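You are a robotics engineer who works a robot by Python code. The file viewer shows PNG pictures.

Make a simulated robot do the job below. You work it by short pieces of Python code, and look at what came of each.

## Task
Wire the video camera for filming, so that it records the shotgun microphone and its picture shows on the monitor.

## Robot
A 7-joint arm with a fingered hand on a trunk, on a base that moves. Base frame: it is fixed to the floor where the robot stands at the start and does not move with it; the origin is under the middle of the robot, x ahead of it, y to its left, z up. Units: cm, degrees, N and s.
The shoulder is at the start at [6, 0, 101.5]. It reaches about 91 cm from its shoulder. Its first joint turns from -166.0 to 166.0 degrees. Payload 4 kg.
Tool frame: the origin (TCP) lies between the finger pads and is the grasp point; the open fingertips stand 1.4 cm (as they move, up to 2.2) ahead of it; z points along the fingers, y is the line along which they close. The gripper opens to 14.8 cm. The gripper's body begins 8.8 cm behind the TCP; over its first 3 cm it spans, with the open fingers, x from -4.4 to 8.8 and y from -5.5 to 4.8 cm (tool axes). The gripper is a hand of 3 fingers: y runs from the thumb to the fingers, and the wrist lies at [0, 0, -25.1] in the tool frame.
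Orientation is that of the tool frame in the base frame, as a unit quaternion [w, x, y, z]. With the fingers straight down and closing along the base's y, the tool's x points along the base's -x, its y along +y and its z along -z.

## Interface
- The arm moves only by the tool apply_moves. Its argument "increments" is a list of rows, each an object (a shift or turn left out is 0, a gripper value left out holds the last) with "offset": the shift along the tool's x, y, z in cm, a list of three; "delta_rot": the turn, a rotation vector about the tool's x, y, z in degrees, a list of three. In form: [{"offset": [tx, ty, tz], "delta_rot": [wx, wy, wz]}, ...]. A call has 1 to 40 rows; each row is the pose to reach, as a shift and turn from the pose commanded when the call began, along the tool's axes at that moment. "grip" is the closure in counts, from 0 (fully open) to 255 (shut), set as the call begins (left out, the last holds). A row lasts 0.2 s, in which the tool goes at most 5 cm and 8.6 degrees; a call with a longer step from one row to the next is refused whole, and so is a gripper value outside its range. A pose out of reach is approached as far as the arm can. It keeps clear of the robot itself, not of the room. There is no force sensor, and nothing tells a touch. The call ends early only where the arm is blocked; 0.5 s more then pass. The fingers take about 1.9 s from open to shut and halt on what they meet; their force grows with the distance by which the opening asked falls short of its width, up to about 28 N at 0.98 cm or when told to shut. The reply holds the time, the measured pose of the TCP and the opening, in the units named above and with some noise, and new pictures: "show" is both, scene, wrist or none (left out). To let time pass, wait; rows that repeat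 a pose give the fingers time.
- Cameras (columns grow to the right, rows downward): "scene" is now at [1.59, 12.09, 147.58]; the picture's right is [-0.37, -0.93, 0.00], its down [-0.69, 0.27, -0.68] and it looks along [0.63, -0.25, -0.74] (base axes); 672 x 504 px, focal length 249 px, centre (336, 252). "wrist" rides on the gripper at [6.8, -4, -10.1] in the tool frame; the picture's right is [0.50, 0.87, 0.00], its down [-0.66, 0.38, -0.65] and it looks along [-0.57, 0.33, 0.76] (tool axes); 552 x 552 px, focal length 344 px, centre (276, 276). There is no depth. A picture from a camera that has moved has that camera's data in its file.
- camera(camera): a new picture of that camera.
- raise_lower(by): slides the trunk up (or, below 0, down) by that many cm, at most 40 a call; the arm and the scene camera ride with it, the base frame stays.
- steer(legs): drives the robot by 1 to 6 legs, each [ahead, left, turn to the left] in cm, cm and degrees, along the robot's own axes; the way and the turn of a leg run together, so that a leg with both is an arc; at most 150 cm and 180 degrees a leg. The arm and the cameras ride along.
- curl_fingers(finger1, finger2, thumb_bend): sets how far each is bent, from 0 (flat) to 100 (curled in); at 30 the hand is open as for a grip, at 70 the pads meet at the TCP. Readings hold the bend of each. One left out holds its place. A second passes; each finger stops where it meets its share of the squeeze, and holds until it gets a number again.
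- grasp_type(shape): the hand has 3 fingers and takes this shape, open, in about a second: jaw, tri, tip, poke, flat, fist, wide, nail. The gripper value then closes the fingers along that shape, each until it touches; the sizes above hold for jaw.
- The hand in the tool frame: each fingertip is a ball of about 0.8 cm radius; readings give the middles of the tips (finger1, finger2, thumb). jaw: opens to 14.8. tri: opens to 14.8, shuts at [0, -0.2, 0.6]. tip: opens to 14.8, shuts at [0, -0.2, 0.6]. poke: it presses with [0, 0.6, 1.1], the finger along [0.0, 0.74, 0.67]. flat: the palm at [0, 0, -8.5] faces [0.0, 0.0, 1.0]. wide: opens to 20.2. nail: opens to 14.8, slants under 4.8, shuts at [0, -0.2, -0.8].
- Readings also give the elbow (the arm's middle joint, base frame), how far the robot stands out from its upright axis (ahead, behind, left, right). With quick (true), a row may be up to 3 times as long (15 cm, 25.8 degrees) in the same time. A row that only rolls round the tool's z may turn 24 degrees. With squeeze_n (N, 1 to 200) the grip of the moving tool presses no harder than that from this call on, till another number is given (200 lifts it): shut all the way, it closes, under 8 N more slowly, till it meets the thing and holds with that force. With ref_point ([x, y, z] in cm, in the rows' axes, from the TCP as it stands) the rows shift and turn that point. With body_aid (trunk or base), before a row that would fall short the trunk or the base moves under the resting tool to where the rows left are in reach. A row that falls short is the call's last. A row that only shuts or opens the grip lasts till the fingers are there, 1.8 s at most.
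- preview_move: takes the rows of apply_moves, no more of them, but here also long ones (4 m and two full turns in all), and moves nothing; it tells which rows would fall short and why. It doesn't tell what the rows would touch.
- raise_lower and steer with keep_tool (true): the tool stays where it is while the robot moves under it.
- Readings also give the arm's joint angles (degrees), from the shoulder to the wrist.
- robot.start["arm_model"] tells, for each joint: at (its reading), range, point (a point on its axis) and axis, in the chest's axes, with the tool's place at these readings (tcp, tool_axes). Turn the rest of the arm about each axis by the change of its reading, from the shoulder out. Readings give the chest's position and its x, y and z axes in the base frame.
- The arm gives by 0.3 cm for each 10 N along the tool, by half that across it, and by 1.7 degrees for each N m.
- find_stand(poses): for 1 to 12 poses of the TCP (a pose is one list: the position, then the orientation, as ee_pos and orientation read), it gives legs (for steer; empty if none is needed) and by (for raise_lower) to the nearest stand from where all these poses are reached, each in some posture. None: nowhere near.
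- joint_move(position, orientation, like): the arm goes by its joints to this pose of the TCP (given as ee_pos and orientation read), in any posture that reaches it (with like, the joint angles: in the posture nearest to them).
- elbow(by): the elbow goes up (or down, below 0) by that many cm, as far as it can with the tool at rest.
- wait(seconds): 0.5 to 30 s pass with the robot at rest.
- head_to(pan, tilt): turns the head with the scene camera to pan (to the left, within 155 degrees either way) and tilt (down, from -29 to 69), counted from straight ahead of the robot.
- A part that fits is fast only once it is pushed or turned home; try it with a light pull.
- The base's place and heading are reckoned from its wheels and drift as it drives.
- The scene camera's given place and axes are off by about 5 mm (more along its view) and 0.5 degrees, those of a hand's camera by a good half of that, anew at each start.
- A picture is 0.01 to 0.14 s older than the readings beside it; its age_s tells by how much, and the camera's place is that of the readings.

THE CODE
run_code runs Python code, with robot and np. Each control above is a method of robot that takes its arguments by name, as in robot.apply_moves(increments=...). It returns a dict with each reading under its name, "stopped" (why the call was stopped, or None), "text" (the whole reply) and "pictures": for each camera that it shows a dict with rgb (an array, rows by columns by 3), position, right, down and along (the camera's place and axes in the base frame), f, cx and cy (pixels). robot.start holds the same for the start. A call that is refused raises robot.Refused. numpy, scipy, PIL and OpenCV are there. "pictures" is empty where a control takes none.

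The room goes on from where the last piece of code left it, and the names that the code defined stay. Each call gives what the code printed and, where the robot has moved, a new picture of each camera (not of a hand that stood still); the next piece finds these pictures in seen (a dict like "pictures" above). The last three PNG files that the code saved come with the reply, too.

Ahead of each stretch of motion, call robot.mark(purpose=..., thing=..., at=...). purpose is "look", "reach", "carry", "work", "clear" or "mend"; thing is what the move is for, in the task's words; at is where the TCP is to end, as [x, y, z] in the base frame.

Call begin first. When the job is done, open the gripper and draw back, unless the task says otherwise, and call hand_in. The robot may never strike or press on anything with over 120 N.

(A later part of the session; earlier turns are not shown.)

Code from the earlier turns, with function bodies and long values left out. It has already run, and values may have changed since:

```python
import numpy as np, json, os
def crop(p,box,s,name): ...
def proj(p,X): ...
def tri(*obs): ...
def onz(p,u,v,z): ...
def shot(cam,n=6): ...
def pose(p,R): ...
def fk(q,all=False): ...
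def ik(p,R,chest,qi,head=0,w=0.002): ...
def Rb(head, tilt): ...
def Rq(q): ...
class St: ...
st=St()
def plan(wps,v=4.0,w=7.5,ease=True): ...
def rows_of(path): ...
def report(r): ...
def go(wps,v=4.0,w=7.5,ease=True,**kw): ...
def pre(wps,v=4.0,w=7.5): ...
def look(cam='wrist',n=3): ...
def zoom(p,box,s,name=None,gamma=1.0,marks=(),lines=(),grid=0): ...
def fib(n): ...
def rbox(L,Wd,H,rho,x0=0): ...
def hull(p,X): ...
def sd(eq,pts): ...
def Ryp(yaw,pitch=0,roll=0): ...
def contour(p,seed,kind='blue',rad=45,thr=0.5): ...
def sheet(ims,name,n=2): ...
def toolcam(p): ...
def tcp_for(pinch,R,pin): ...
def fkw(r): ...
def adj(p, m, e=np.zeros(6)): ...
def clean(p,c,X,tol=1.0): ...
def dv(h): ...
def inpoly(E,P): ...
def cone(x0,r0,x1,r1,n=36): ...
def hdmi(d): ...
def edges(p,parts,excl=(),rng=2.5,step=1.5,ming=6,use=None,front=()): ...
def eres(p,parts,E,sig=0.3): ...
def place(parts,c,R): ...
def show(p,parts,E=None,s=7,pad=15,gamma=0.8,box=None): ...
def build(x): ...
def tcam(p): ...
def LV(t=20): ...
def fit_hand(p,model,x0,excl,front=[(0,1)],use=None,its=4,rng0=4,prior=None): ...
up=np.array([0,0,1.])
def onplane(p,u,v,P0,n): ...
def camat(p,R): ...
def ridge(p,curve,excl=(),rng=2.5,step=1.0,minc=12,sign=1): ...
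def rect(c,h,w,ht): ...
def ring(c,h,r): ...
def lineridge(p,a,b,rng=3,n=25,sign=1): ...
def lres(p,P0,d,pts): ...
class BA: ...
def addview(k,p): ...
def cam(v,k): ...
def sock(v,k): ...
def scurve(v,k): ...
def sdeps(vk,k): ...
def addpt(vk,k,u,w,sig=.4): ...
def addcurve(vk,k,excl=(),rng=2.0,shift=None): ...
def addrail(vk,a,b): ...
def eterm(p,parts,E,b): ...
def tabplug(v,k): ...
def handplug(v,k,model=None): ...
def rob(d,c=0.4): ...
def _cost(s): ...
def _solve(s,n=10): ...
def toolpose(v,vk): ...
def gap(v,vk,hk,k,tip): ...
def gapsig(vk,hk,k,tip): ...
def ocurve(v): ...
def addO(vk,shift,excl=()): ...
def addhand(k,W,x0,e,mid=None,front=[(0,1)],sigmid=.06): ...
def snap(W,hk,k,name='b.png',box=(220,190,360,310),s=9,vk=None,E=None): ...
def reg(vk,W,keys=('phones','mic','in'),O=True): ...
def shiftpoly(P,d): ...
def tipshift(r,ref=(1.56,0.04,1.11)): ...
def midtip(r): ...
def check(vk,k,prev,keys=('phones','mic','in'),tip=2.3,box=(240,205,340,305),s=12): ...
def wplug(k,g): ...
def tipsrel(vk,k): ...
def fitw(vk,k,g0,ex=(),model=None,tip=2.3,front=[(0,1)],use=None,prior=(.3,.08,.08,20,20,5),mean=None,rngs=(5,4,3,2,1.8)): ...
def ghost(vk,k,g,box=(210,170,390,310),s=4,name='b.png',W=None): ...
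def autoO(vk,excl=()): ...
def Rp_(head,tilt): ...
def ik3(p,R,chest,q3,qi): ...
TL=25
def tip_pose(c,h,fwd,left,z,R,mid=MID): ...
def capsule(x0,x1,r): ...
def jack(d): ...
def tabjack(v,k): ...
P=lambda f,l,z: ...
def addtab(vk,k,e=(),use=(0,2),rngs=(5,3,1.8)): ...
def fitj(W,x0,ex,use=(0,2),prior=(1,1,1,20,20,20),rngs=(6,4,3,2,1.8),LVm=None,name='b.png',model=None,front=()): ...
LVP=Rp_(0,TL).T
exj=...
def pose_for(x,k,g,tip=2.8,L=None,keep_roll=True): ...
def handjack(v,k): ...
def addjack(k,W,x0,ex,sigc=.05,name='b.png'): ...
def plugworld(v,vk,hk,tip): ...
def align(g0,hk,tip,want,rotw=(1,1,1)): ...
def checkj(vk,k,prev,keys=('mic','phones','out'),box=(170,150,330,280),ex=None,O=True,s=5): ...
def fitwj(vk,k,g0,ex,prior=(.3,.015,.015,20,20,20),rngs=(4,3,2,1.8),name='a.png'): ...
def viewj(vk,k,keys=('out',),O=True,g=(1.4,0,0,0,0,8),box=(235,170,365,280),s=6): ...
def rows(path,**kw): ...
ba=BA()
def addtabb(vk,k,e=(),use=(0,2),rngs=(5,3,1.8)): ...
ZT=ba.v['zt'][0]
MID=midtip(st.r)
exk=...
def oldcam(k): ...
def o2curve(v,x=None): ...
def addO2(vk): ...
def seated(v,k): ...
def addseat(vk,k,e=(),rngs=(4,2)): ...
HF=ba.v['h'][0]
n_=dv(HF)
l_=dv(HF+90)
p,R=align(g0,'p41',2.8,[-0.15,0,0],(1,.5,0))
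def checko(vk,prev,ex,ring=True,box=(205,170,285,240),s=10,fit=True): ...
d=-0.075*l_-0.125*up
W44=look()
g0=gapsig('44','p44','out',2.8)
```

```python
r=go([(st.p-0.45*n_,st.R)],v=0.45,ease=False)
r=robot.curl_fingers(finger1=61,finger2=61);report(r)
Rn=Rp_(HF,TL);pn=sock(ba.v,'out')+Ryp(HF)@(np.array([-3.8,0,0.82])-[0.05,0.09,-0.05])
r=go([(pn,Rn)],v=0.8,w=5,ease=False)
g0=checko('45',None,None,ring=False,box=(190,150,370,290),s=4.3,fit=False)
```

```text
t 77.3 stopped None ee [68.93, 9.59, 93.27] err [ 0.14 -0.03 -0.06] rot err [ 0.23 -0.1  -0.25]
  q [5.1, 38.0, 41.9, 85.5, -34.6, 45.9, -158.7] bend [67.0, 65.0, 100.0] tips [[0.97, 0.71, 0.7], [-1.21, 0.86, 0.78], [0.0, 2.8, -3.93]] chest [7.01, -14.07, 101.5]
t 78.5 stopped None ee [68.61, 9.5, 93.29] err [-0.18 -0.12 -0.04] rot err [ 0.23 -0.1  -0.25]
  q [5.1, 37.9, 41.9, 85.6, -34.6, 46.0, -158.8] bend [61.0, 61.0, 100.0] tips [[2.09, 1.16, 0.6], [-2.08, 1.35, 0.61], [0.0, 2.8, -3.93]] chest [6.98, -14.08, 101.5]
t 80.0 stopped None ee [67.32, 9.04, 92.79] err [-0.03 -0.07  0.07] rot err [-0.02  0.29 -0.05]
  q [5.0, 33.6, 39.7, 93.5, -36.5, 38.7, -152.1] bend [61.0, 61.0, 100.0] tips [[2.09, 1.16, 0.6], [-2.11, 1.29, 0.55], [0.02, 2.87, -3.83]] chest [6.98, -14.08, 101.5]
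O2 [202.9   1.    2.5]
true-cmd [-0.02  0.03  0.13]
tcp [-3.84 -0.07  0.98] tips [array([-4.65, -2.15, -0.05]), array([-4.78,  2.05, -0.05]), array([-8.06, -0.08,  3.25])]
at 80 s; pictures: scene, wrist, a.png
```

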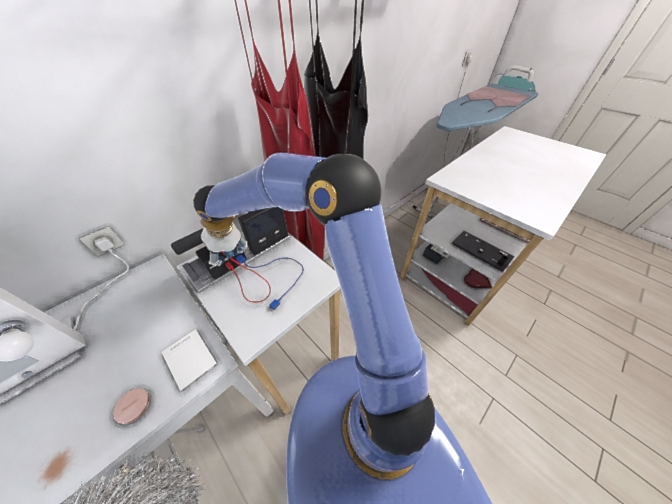

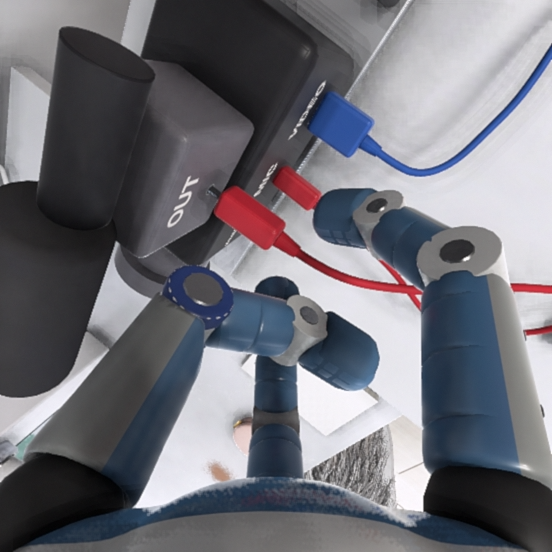

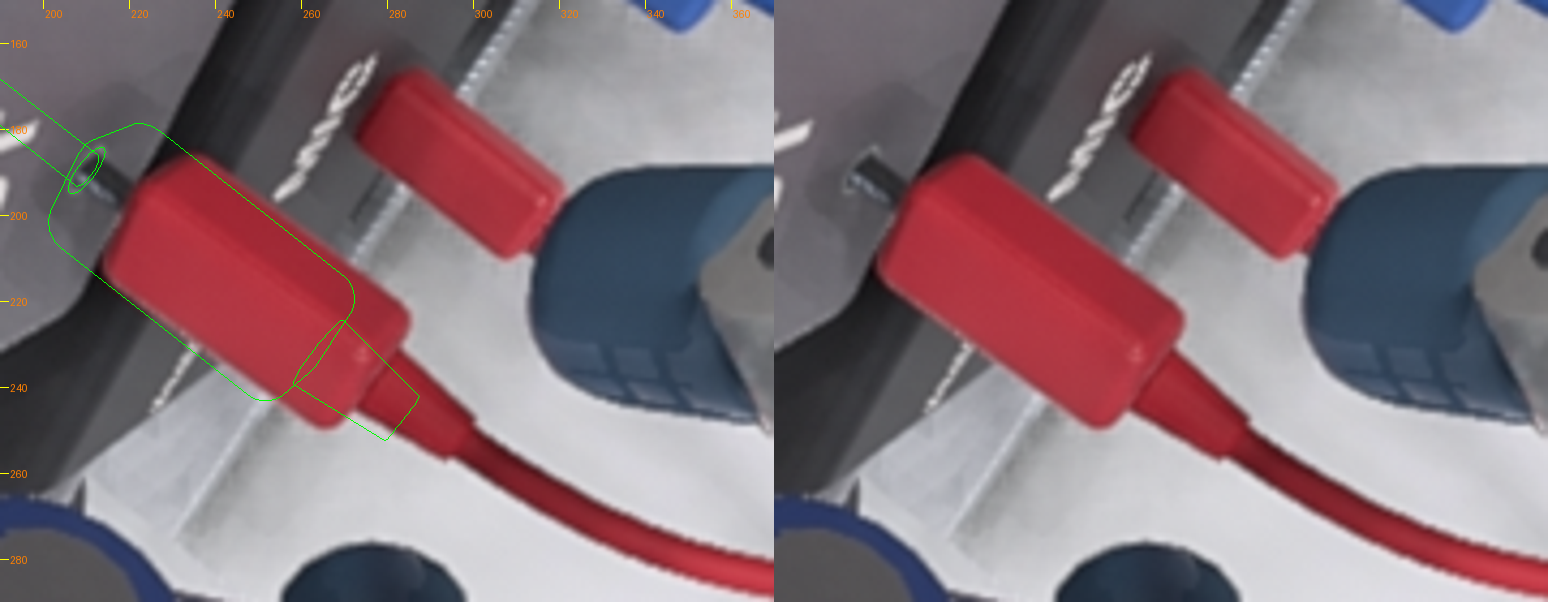

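```python
r=go([(st.p-0.17*up+0.03*l_,st.R)],v=0.4,ease=False)
r=robot.curl_fingers(finger1=69.5,finger2=69.5);report(r)
r=go([(st.p+1.15*n_,st.R)],v=0.2,ease=False)
g0=checko('46',None,None,ring=False,box=(190,150,370,290),s=4.3,fit=False)
```

```text
t 80.7 stopped None ee [67.39, 9.0, 92.63] err [ 0.05 -0.13  0.08] rot err [-0.02  0.29 -0.05]
  q [4.9, 33.8, 39.6, 93.5, -36.6, 38.6, -152.1] bend [61.0, 61.0, 100.0] tips [[2.09, 1.16, 0.6], [-2.11, 1.29, 0.55], [0.02, 2.87, -3.83]] chest [6.98, -14.08, 101.5]
t 81.9 stopped None ee [67.34, 8.99, 92.65] err [ 0.   -0.14  0.1 ] rot err [-0.02  0.29 -0.05]
  q [5.0, 33.7, 39.6, 93.5, -36.6, 38.6, -152.1] bend [68.0, 68.0, 100.0] tips [[0.93, 0.5, 0.68], [-0.93, 0.39, 0.72], [0.08, 2.79, -3.87]] chest [6.96, -14.09, 101.5]
t 83.6 stopped None ee [68.0, 9.48, 92.7] err [-0.41 -0.09  0.15] rot err [-0.06  0.62 -0.13]
  q [4.2, 35.3, 39.5, 91.0, -36.7, 40.2, -152.6] bend [69.0, 69.0, 100.0] tips [[0.97, 0.33, 0.44], [-0.89, 0.41, 0.57], [0.04, 2.86, -4.18]] chest [7.06, -14.18, 101.52]
O2 [191.5   2.   -1.5]
true-cmd [-0.44  0.04  0.19]
tcp [-3.11 -0.01  0.88] tips [array([-3.23, -0.98,  0.34]), array([-3.25,  0.88,  0.19]), array([-7.44, -0.05,  3.5 ])]
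at 84 s; pictures: scene, wrist, a.png
```

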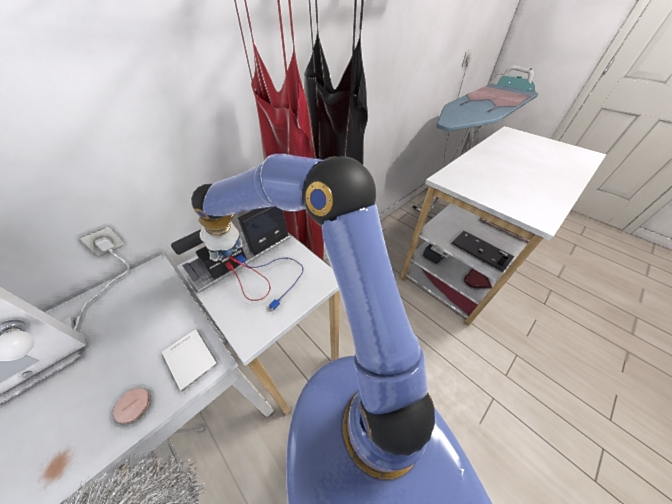

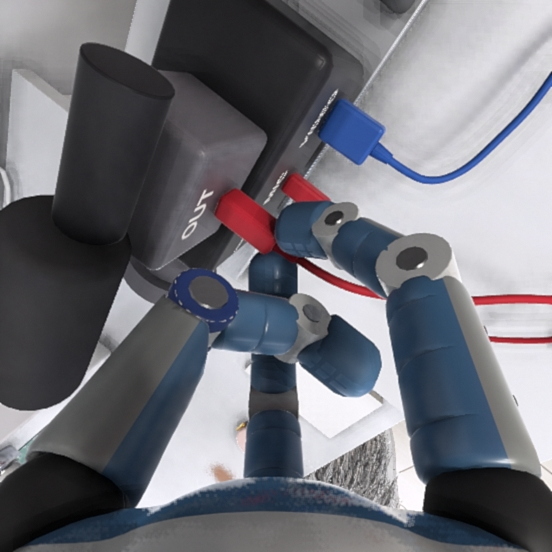

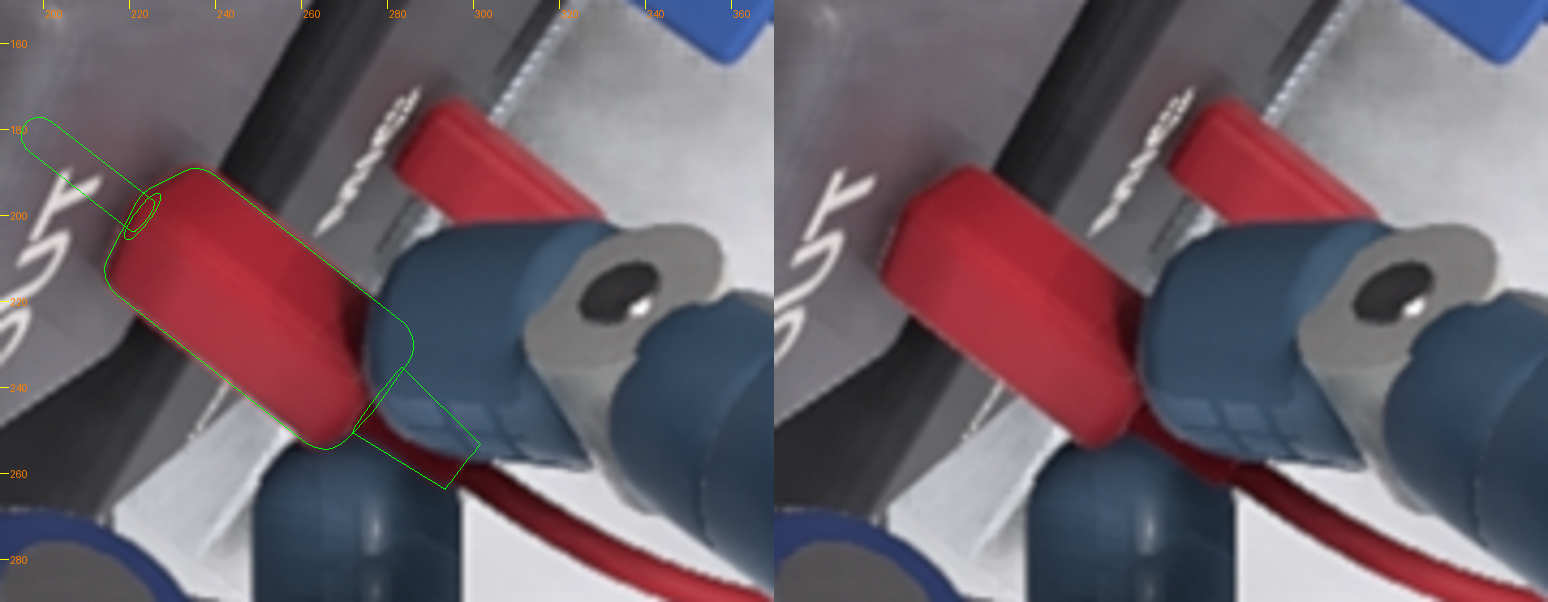

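```python
r=go([(st.p-0.7*n_,st.R)],v=0.35,ease=False)
robot.mark(purpose='clear',thing='microphone cable plug',at=[float(a) for a in st.p-2*n_+4*up])
r=robot.curl_fingers(finger1=59.5,finger2=59.5);report(r)
g0=checko('47',None,None,ring=False,box=(190,150,370,290),s=4.3,fit=False)
robot.mark(purpose='reach',thing='other video cable plug',at=[52.0,0.5,82])
wps=[(st.p-1.0*n_+3.5*up,st.R),(np.array([59,2,99]),Rp_(-40,12)),(np.array([55,-1,96]),Rp_(-130,12))]
pre(wps,v=4)
r=go(wps,v=4)
W48=look();S48=look('scene');addview('48',W48);crop(S48,(190,220,330,340),8,'b.png')
```

```text
t 84.5 stopped None ee [67.75, 9.41, 92.66] err [-0.01  0.11  0.11] rot err [ 0.11  0.23 -0.19]
  q [4.6, 34.4, 39.5, 92.5, -36.8, 39.1, -152.1] bend [69.0, 69.0, 100.0] tips [[0.97, 0.33, 0.44], [-0.86, 0.28, 0.55], [0.02, 2.83, -3.96]] chest [7.1, -14.16, 101.48]
t 85.6 stopped None ee [67.75, 9.39, 92.66] err [-0.01  0.09  0.11] rot err [ 0.11  0.23 -0.19]
  q [4.5, 34.4, 39.5, 92.4, -36.8, 39.1, -152.1] bend [59.0, 59.0, 100.0] tips [[2.39, 1.38, 0.58], [-2.39, 1.42, 0.67], [0.01, 2.74, -3.9]] chest [7.09, -14.16, 101.48]
O2 [198.8   2.5   1.5]
true-cmd [-0.03  0.04  0.17]
tcp [-3.39 -0.01  0.87] tips [array([-4.4 , -2.4 , -0.24]), array([-4.39,  2.38, -0.34]), array([-7.51, -0.01,  3.26])]
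every row is in reach
fingertips at the last pose, as now bent (base frame): [[53.9, 1.5, 95.2], [57.6, -1.6, 95.2], [57.3, 1.7, 99.3]]
t 90.6 stopped None ee [55.02, -1.07, 96.15] err [ 0.02 -0.07  0.15] rot err [ 0.27  0.03 -0.24]
  q [-11.1, 25.4, 13.0, 89.3, -10.9, 76.9, -23.0] bend [59.0, 59.0, 100.0] tips [[2.55, 1.42, 0.6], [-2.39, 1.42, 0.67], [0.03, 2.8, -3.77]] chest [7.09, -14.17, 101.48]
at 91 s; pictures: scene, wrist, a.png, b.png
```

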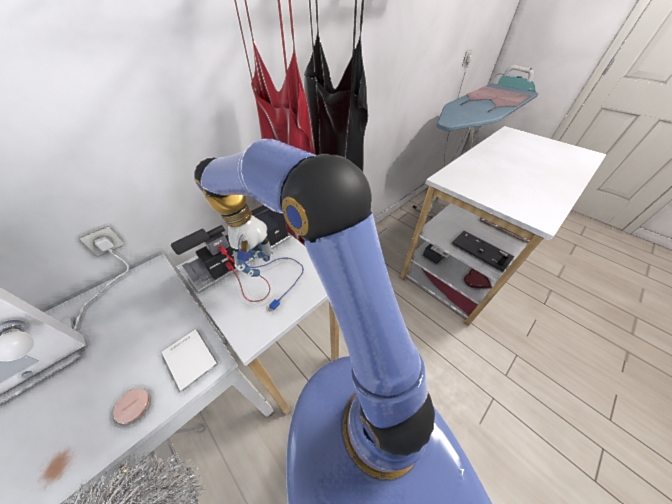

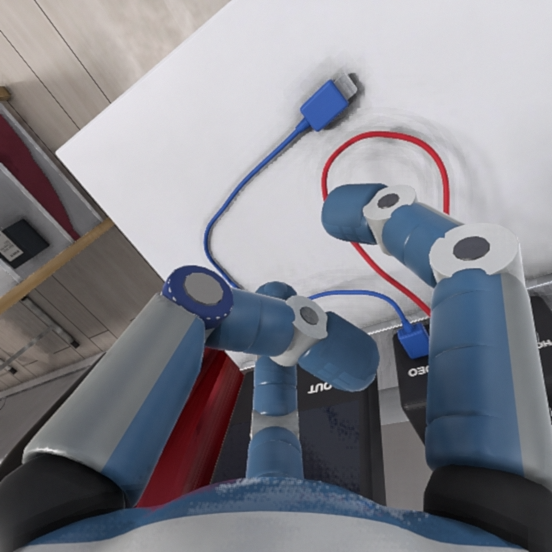

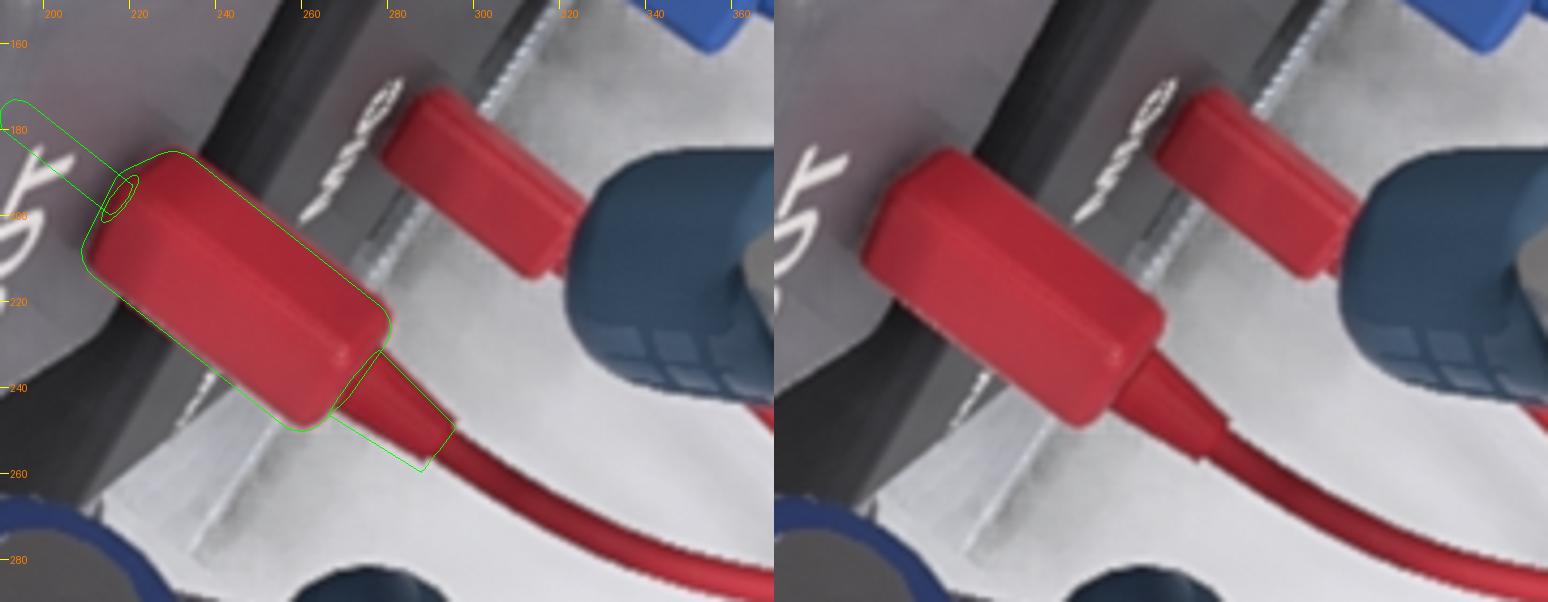

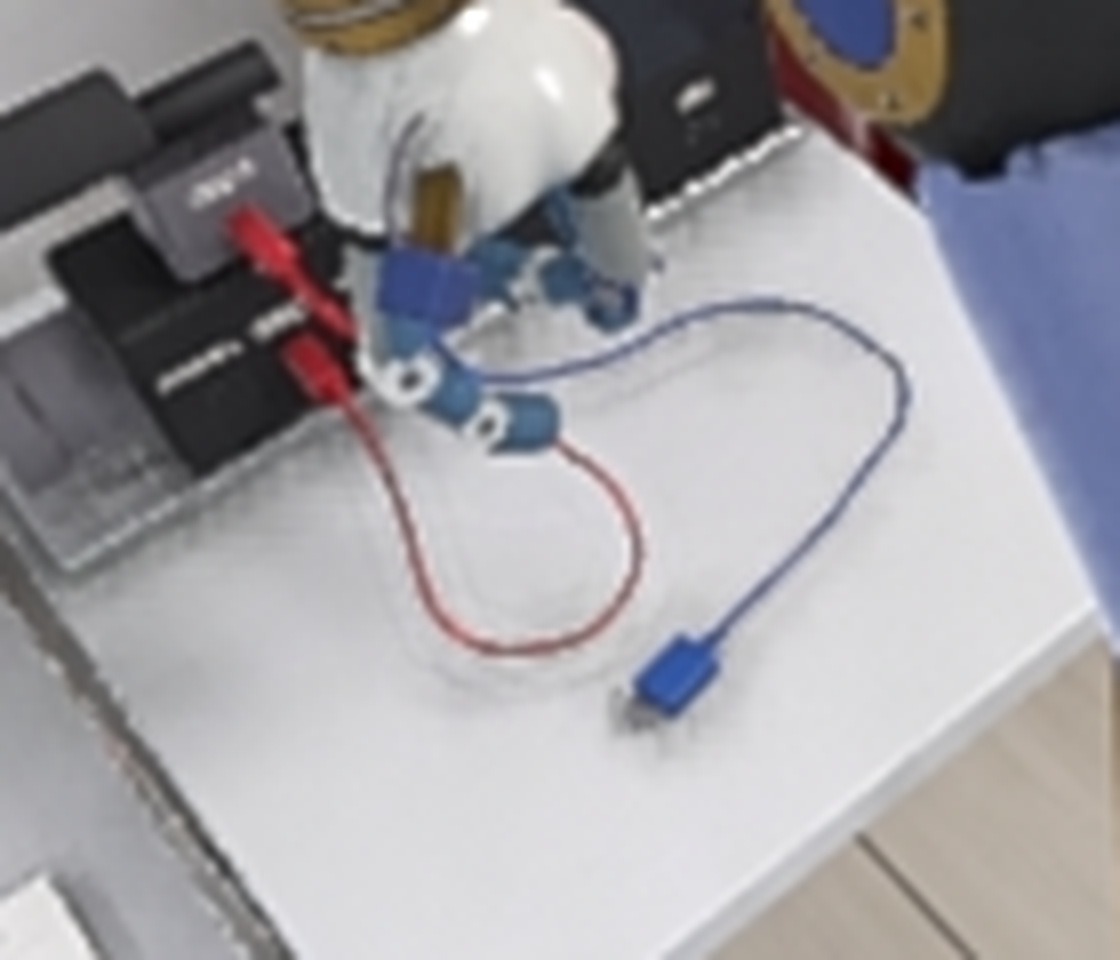

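```python
V=cam(ba.v,'48');a=onz(V,341,88,80.8);b=onz(V,310,121,80.8)
ba.terms=[t for t in ba.terms if t[0]!='jb137'];ba.par('b1',np.r_[((a+b)/2)[:2],np.degrees(np.arctan2(*(a-b)[1::-1])),0],[3,3,10,1])
addseat('48','video',[[(425,300),(470,300),(470,400),(425,400)]]);Eb=addtabb('48','b1');ba.rep(['b1','zt']);V=cam(ba.v,'48');show(V,tabplug(ba.v,'b1'),Eb,s=7).save('a.png')
hb=ba.v['b1'][2];cb=np.r_[ba.v['b1'][:2],ZT]
ds=proj(S48,np.r_[cb[:2],80.8])-np.array([190+676/8,220+677/8]);print('scene offset',ds)
sc=np.array([(560,442),(600,470),(628,510),(639,555),(628,595),(600,627),(560,646),(510,653),(465,640),(432,605),(412,545),(390,480)])/8+[190,220]+ds
t=np.linspace(0,len(sc)-1,300);sc=np.c_[np.interp(t,np.arange(len(sc)),sc[:,0]),np.interp(t,np.arange(len(sc)),sc[:,1])]
for q in[(375,268),(356,245),(325,190),(327,165),(345,143),(378,133),(415,140),(440,163),(447,200)]:
    c=[(tri((V,*q),(S48,*s))) for s in sc];c=[x for x in c if 80<x[0][2]<92];X,e=min(c,key=lambda x:x[1][0]);print(q,X,e,Ryp(hb).T@(X-cb))
```

```text
b1 [ 52.29   0.11 123.69  -1.39] +- [0.07 0.06 0.33 0.91]
zt [80.15] +- [0.06]
scene offset [ 1.92 -0.89]
(375, 268) [56.59  5.01 92.  ] [2.65, 2.65] [ 1.7  -6.3  11.84]
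(356, 245) [59.94  1.88 86.95] [0.11, 0.11] [-2.77 -7.35  6.8 ]
(325, 190) [56.74  0.1  84.95] [0.01, 0.01] [-2.47 -3.7   4.8 ]
(327, 165) [55.27  0.32 84.4 ] [0.0, 0.0] [-1.47 -2.6   4.24]
(345, 143) [54.26  1.51 83.46] [0.0, 0.0] [ 0.08 -2.41  3.3 ]
(378, 133) [54.1   3.63 82.55] [0.01, 0.01] [ 1.93 -3.46  2.4 ]
(415, 140) [54.89  5.96 82.3 ] [0.01, 0.01] [ 3.43 -5.41  2.14]
(440, 163) [56.38  7.5  82.93] [0.01, 0.01] [ 3.88 -7.5   2.77]
(447, 200) [58.97  8.14 82.98] [0.0, 0.0] [  2.98 -10.01   2.83]
at 91 s; pictures: a.png
```

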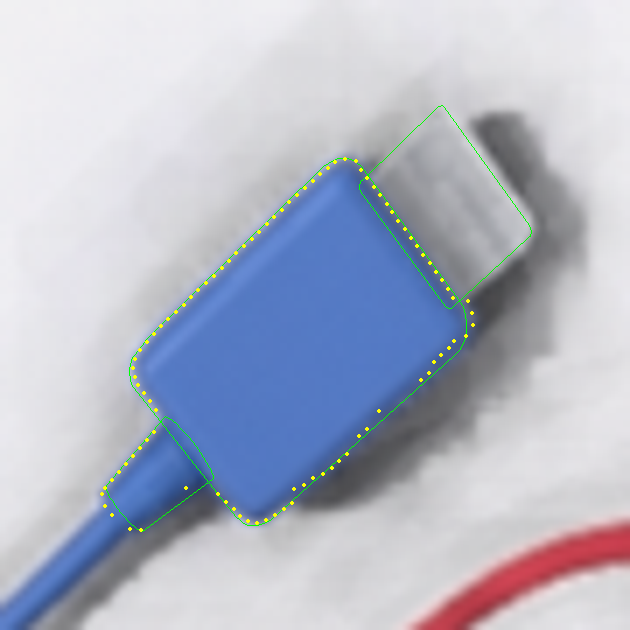

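```python
import inspect
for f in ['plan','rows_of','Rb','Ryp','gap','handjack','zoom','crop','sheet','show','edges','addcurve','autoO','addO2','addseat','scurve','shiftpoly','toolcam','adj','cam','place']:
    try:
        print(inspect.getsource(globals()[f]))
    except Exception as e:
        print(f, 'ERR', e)
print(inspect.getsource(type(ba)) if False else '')
print('LVP',LVP,'MID',MID,'TL',TL,'HF',HF,'ZT',ZT)
print({k:np.round(v,2) for k,v in ba.v.items() if not k.startswith('e') or k=='eb'})
print('exk',exk,'exj',exj)
Sx=shot('scene',4);Wx=shot('wrist',3)
from PIL import Image
Image.fromarray(np.clip(Sx['rgb'],0,255).astype('uint8')).resize((1344,1008),Image.LANCZOS).save('a.png')
Image.fromarray(np.clip(Wx['rgb'],0,255).astype('uint8')).resize((1104,1104),Image.LANCZOS).save('b.png')
```

```text
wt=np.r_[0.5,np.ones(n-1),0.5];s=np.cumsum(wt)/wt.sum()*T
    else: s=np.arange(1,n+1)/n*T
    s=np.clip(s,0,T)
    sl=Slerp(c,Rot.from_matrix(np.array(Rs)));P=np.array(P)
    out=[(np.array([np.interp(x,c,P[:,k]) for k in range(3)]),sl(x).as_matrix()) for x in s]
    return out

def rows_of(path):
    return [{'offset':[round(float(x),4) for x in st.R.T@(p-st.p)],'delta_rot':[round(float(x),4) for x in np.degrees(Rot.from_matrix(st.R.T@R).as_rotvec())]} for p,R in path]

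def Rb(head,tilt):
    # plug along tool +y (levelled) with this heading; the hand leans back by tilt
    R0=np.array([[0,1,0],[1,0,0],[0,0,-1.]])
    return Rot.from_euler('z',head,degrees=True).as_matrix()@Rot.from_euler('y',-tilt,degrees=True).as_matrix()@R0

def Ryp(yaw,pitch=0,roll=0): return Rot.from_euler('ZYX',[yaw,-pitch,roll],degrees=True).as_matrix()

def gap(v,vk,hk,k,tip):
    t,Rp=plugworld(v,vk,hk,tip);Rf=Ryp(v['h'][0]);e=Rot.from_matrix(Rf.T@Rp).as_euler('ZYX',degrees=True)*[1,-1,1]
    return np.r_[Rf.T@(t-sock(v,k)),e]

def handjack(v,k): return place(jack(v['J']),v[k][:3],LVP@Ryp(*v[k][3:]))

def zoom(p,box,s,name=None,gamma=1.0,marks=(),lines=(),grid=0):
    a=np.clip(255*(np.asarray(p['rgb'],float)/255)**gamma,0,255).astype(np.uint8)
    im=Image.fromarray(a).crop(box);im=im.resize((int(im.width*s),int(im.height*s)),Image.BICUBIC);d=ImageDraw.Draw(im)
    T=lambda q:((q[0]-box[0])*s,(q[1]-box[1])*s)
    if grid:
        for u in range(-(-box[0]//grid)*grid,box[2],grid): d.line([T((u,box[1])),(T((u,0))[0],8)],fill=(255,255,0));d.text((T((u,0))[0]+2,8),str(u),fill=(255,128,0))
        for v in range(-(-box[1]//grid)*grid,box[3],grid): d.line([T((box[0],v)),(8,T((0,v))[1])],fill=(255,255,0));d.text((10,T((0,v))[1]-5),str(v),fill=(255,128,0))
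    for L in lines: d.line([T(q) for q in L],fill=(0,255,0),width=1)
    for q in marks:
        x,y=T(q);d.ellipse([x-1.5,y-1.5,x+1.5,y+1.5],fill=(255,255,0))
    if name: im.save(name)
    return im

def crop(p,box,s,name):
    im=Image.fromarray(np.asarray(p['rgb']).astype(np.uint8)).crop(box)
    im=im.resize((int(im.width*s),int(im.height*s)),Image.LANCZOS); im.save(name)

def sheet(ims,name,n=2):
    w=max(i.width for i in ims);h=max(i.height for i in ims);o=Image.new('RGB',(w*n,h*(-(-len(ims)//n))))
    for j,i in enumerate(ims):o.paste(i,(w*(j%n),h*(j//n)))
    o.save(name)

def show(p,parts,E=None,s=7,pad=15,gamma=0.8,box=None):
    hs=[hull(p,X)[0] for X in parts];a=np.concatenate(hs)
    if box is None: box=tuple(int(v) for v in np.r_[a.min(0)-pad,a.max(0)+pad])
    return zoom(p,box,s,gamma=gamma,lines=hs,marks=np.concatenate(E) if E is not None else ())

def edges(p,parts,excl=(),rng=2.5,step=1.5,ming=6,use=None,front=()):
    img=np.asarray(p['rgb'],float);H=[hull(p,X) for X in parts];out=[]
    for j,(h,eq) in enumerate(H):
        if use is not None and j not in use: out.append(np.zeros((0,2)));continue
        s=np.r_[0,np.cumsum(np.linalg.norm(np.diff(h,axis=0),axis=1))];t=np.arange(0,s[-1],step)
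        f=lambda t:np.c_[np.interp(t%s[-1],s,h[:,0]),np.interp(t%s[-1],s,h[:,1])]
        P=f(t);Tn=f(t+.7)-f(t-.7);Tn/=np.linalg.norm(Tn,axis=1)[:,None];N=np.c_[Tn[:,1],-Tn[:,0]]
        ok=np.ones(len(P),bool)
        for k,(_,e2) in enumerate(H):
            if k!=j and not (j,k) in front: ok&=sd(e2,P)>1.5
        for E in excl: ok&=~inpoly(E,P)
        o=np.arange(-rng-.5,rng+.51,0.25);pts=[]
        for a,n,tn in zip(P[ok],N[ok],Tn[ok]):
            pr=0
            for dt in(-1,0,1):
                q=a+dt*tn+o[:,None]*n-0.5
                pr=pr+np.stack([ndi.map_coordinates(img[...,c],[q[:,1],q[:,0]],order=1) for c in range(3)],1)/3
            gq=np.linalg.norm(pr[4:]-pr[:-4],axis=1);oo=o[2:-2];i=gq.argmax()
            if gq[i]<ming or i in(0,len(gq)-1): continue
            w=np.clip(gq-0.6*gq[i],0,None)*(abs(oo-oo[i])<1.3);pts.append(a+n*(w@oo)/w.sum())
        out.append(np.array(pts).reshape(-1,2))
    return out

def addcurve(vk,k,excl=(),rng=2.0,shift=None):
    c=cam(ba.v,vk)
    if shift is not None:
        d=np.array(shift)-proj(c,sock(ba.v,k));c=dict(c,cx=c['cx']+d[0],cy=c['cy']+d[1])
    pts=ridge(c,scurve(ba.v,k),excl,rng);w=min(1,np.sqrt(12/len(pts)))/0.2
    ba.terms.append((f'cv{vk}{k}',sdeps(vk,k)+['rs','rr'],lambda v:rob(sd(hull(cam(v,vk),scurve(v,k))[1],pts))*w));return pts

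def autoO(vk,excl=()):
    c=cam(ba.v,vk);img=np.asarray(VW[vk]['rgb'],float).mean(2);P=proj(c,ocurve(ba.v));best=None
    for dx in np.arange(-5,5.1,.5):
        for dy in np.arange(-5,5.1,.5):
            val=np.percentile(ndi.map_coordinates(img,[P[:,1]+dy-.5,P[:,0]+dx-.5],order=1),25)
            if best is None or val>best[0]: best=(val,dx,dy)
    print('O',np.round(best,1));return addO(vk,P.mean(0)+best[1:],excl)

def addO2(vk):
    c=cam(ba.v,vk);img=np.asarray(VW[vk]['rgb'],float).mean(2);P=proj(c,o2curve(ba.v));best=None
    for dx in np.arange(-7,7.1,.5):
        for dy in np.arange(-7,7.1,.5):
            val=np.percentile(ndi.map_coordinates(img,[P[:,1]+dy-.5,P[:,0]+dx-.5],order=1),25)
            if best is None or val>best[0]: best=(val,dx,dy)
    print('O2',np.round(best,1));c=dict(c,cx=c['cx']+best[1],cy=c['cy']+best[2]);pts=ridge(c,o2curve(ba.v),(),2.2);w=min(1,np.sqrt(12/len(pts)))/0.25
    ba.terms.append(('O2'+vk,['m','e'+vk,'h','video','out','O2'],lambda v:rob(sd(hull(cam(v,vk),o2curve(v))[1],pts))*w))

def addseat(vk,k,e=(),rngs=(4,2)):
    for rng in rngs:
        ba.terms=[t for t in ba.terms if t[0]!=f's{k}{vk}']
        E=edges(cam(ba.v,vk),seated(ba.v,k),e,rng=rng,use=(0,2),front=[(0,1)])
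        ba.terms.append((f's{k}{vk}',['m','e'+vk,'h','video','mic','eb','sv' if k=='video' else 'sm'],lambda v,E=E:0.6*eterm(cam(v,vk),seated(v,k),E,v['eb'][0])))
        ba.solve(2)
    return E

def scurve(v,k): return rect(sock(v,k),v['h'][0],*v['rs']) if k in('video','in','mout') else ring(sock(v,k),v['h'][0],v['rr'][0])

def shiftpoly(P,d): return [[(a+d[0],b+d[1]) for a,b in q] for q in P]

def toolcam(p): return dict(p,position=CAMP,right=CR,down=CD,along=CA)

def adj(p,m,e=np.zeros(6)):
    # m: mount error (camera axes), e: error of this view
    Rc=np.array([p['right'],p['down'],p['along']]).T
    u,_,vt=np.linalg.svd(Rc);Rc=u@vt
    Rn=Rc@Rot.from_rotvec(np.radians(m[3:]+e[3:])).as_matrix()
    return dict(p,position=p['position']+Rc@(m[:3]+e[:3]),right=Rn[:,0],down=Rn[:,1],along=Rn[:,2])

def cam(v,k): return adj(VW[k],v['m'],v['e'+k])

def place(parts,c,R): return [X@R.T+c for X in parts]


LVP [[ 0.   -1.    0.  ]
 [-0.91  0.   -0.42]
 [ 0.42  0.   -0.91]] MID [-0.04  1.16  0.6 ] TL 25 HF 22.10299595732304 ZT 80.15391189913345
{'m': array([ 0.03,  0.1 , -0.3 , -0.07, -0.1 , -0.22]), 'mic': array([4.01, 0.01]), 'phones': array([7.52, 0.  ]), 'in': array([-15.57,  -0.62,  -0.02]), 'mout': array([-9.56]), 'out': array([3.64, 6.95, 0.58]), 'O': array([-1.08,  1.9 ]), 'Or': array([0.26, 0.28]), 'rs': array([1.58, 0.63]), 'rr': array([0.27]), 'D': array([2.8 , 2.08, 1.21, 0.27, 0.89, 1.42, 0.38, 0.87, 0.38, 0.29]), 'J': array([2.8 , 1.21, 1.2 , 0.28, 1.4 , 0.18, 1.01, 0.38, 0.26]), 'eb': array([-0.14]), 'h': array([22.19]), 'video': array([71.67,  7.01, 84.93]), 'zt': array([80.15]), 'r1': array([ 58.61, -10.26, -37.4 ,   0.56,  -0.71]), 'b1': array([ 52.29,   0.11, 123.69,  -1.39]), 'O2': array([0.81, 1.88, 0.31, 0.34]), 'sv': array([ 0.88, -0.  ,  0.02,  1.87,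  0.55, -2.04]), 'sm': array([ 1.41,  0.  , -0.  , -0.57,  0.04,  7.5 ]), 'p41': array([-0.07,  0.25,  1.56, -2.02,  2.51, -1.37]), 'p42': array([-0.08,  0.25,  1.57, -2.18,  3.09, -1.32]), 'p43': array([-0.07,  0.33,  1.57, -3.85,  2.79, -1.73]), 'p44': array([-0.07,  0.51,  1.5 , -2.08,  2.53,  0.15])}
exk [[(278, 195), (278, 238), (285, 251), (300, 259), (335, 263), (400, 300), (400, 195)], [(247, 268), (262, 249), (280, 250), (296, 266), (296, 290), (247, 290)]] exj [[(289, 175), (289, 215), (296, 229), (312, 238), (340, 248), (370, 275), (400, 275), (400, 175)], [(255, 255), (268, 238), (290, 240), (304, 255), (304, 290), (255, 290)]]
at 91 s; pictures: a.png, b.png
```

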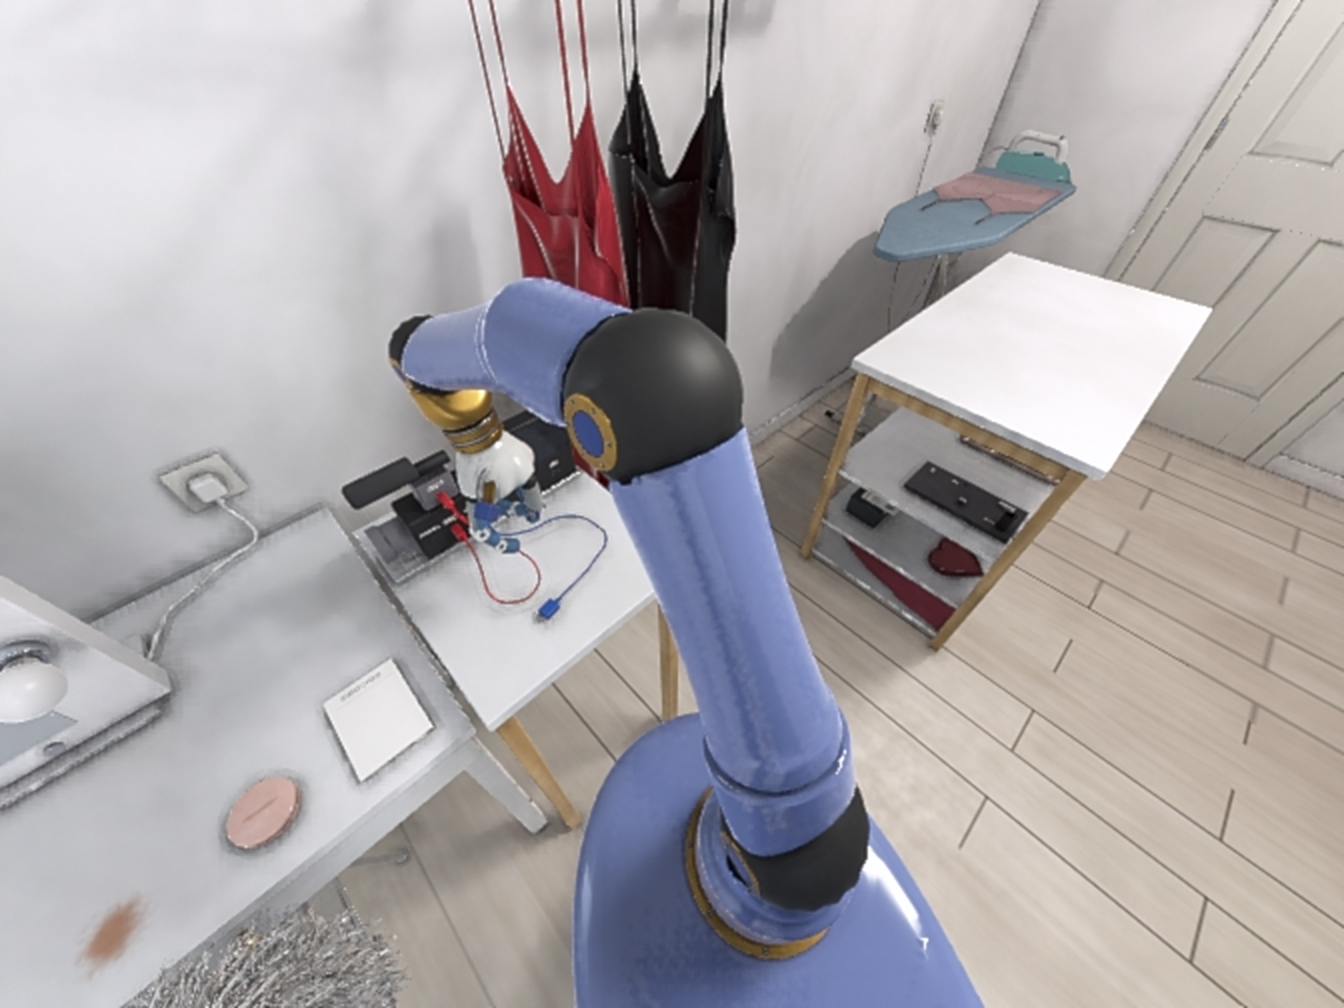

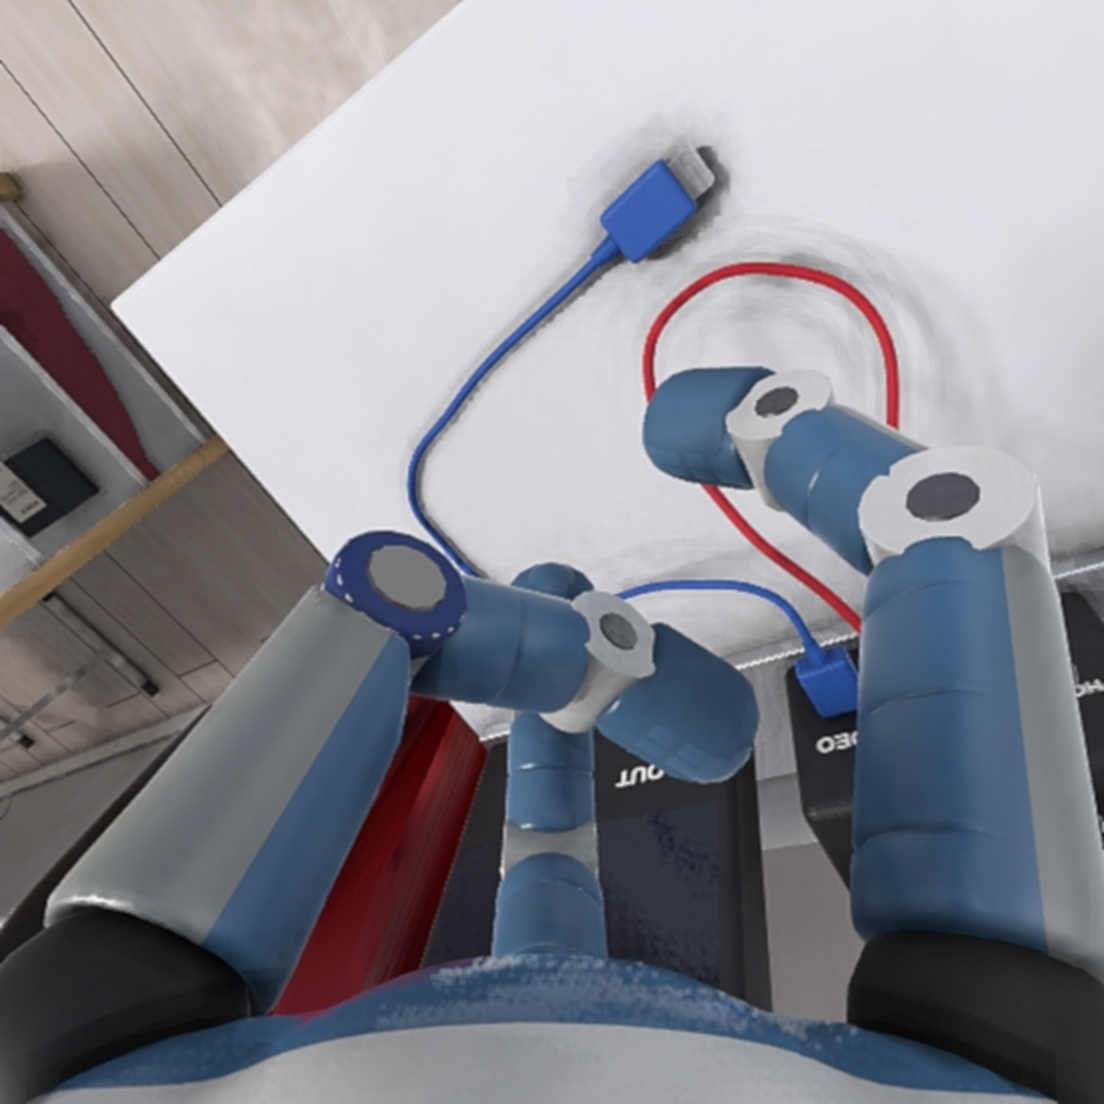

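```python
cb=np.r_[ba.v['b1'][:2],ZT];hb=ba.v['b1'][2]
Rg=Rp_(hb,25)
mid59=midtip(st.r);print(mid59)
pA=tip_pose(cb,hb,-7.5,0.3,ZT+5.5,Rg,mid59)
pB=tip_pose(cb,hb,-4.5,0.1,ZT+2.6,Rg,mid59)
pC=tip_pose(cb,hb,-2.2,0.0,ZT+1.7,Rg,mid59)
print(pA,pB,pC)
wp1=[(np.array([55.3,-3.8,92.5]),Rp_(-185,19)),(pA,Rg),(pB,Rg),(pC,Rg)]
print(len(plan(wp1,3.0,8.0,True)))
pre(wp1,3.0,8.0)
```

```text
[0.08 1.42 0.64]
[55.57 -5.49 86.83] [54.07 -2.89 83.93] [52.88 -0.92 83.03]
17
every row is in reach
fingertips at the last pose, as now bent (base frame): [[55.5, -0.3, 81.9], [51.4, -3.0, 81.9], [55.1, -4.3, 85.3]]
at 91 s; pictures: scene, wrist
```

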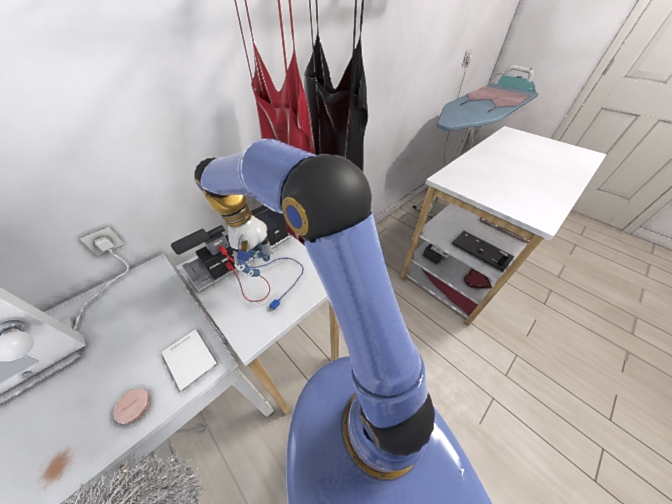

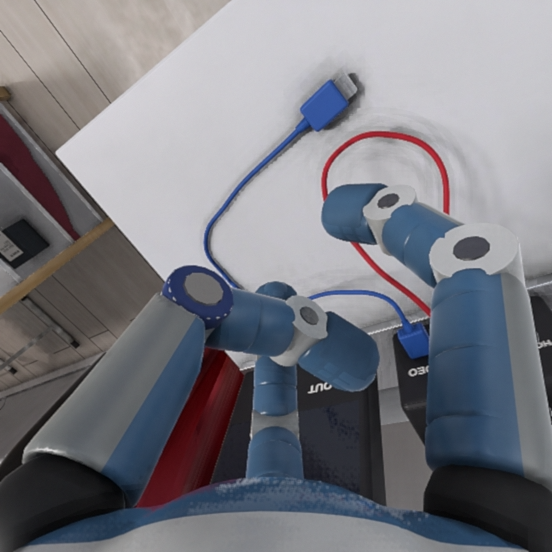

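```python
robot.mark(purpose='reach',thing='other video cable plug',at=[float(x) for x in tip_pose(cb,hb,-1.3,0,ZT+0.88,Rg,mid59)])
r=go(wp1,3.0,8.0)
shot('wrist',1);W49=look();S49=shot('scene',3)
addview('49',W49)
zoom(W49,(120,60,440,380),3.2,'a.png',gamma=.9,lines=[hull(cam(ba.v,'49'),X)[0] for X in tabplug(ba.v,'b1')],grid=20)
crop(S49,(190,200,350,340),6,'b.png')
```

```text
t 94.4 stopped None ee [52.64, -1.18, 82.75] err [-0.24 -0.26 -0.28] rot err [0.17 0.2  0.04]
  q [-6.2, 33.6, -1.1, 105.3, 27.2, 57.0, 43.3] bend [59.0, 59.0, 99.0] tips [[2.55, 1.42, 0.6], [-2.39, 1.42, 0.67], [0.03, 2.8, -3.77]] chest [7.1, -14.17, 101.48]
at 94 s; pictures: scene, wrist, a.png, b.png
```

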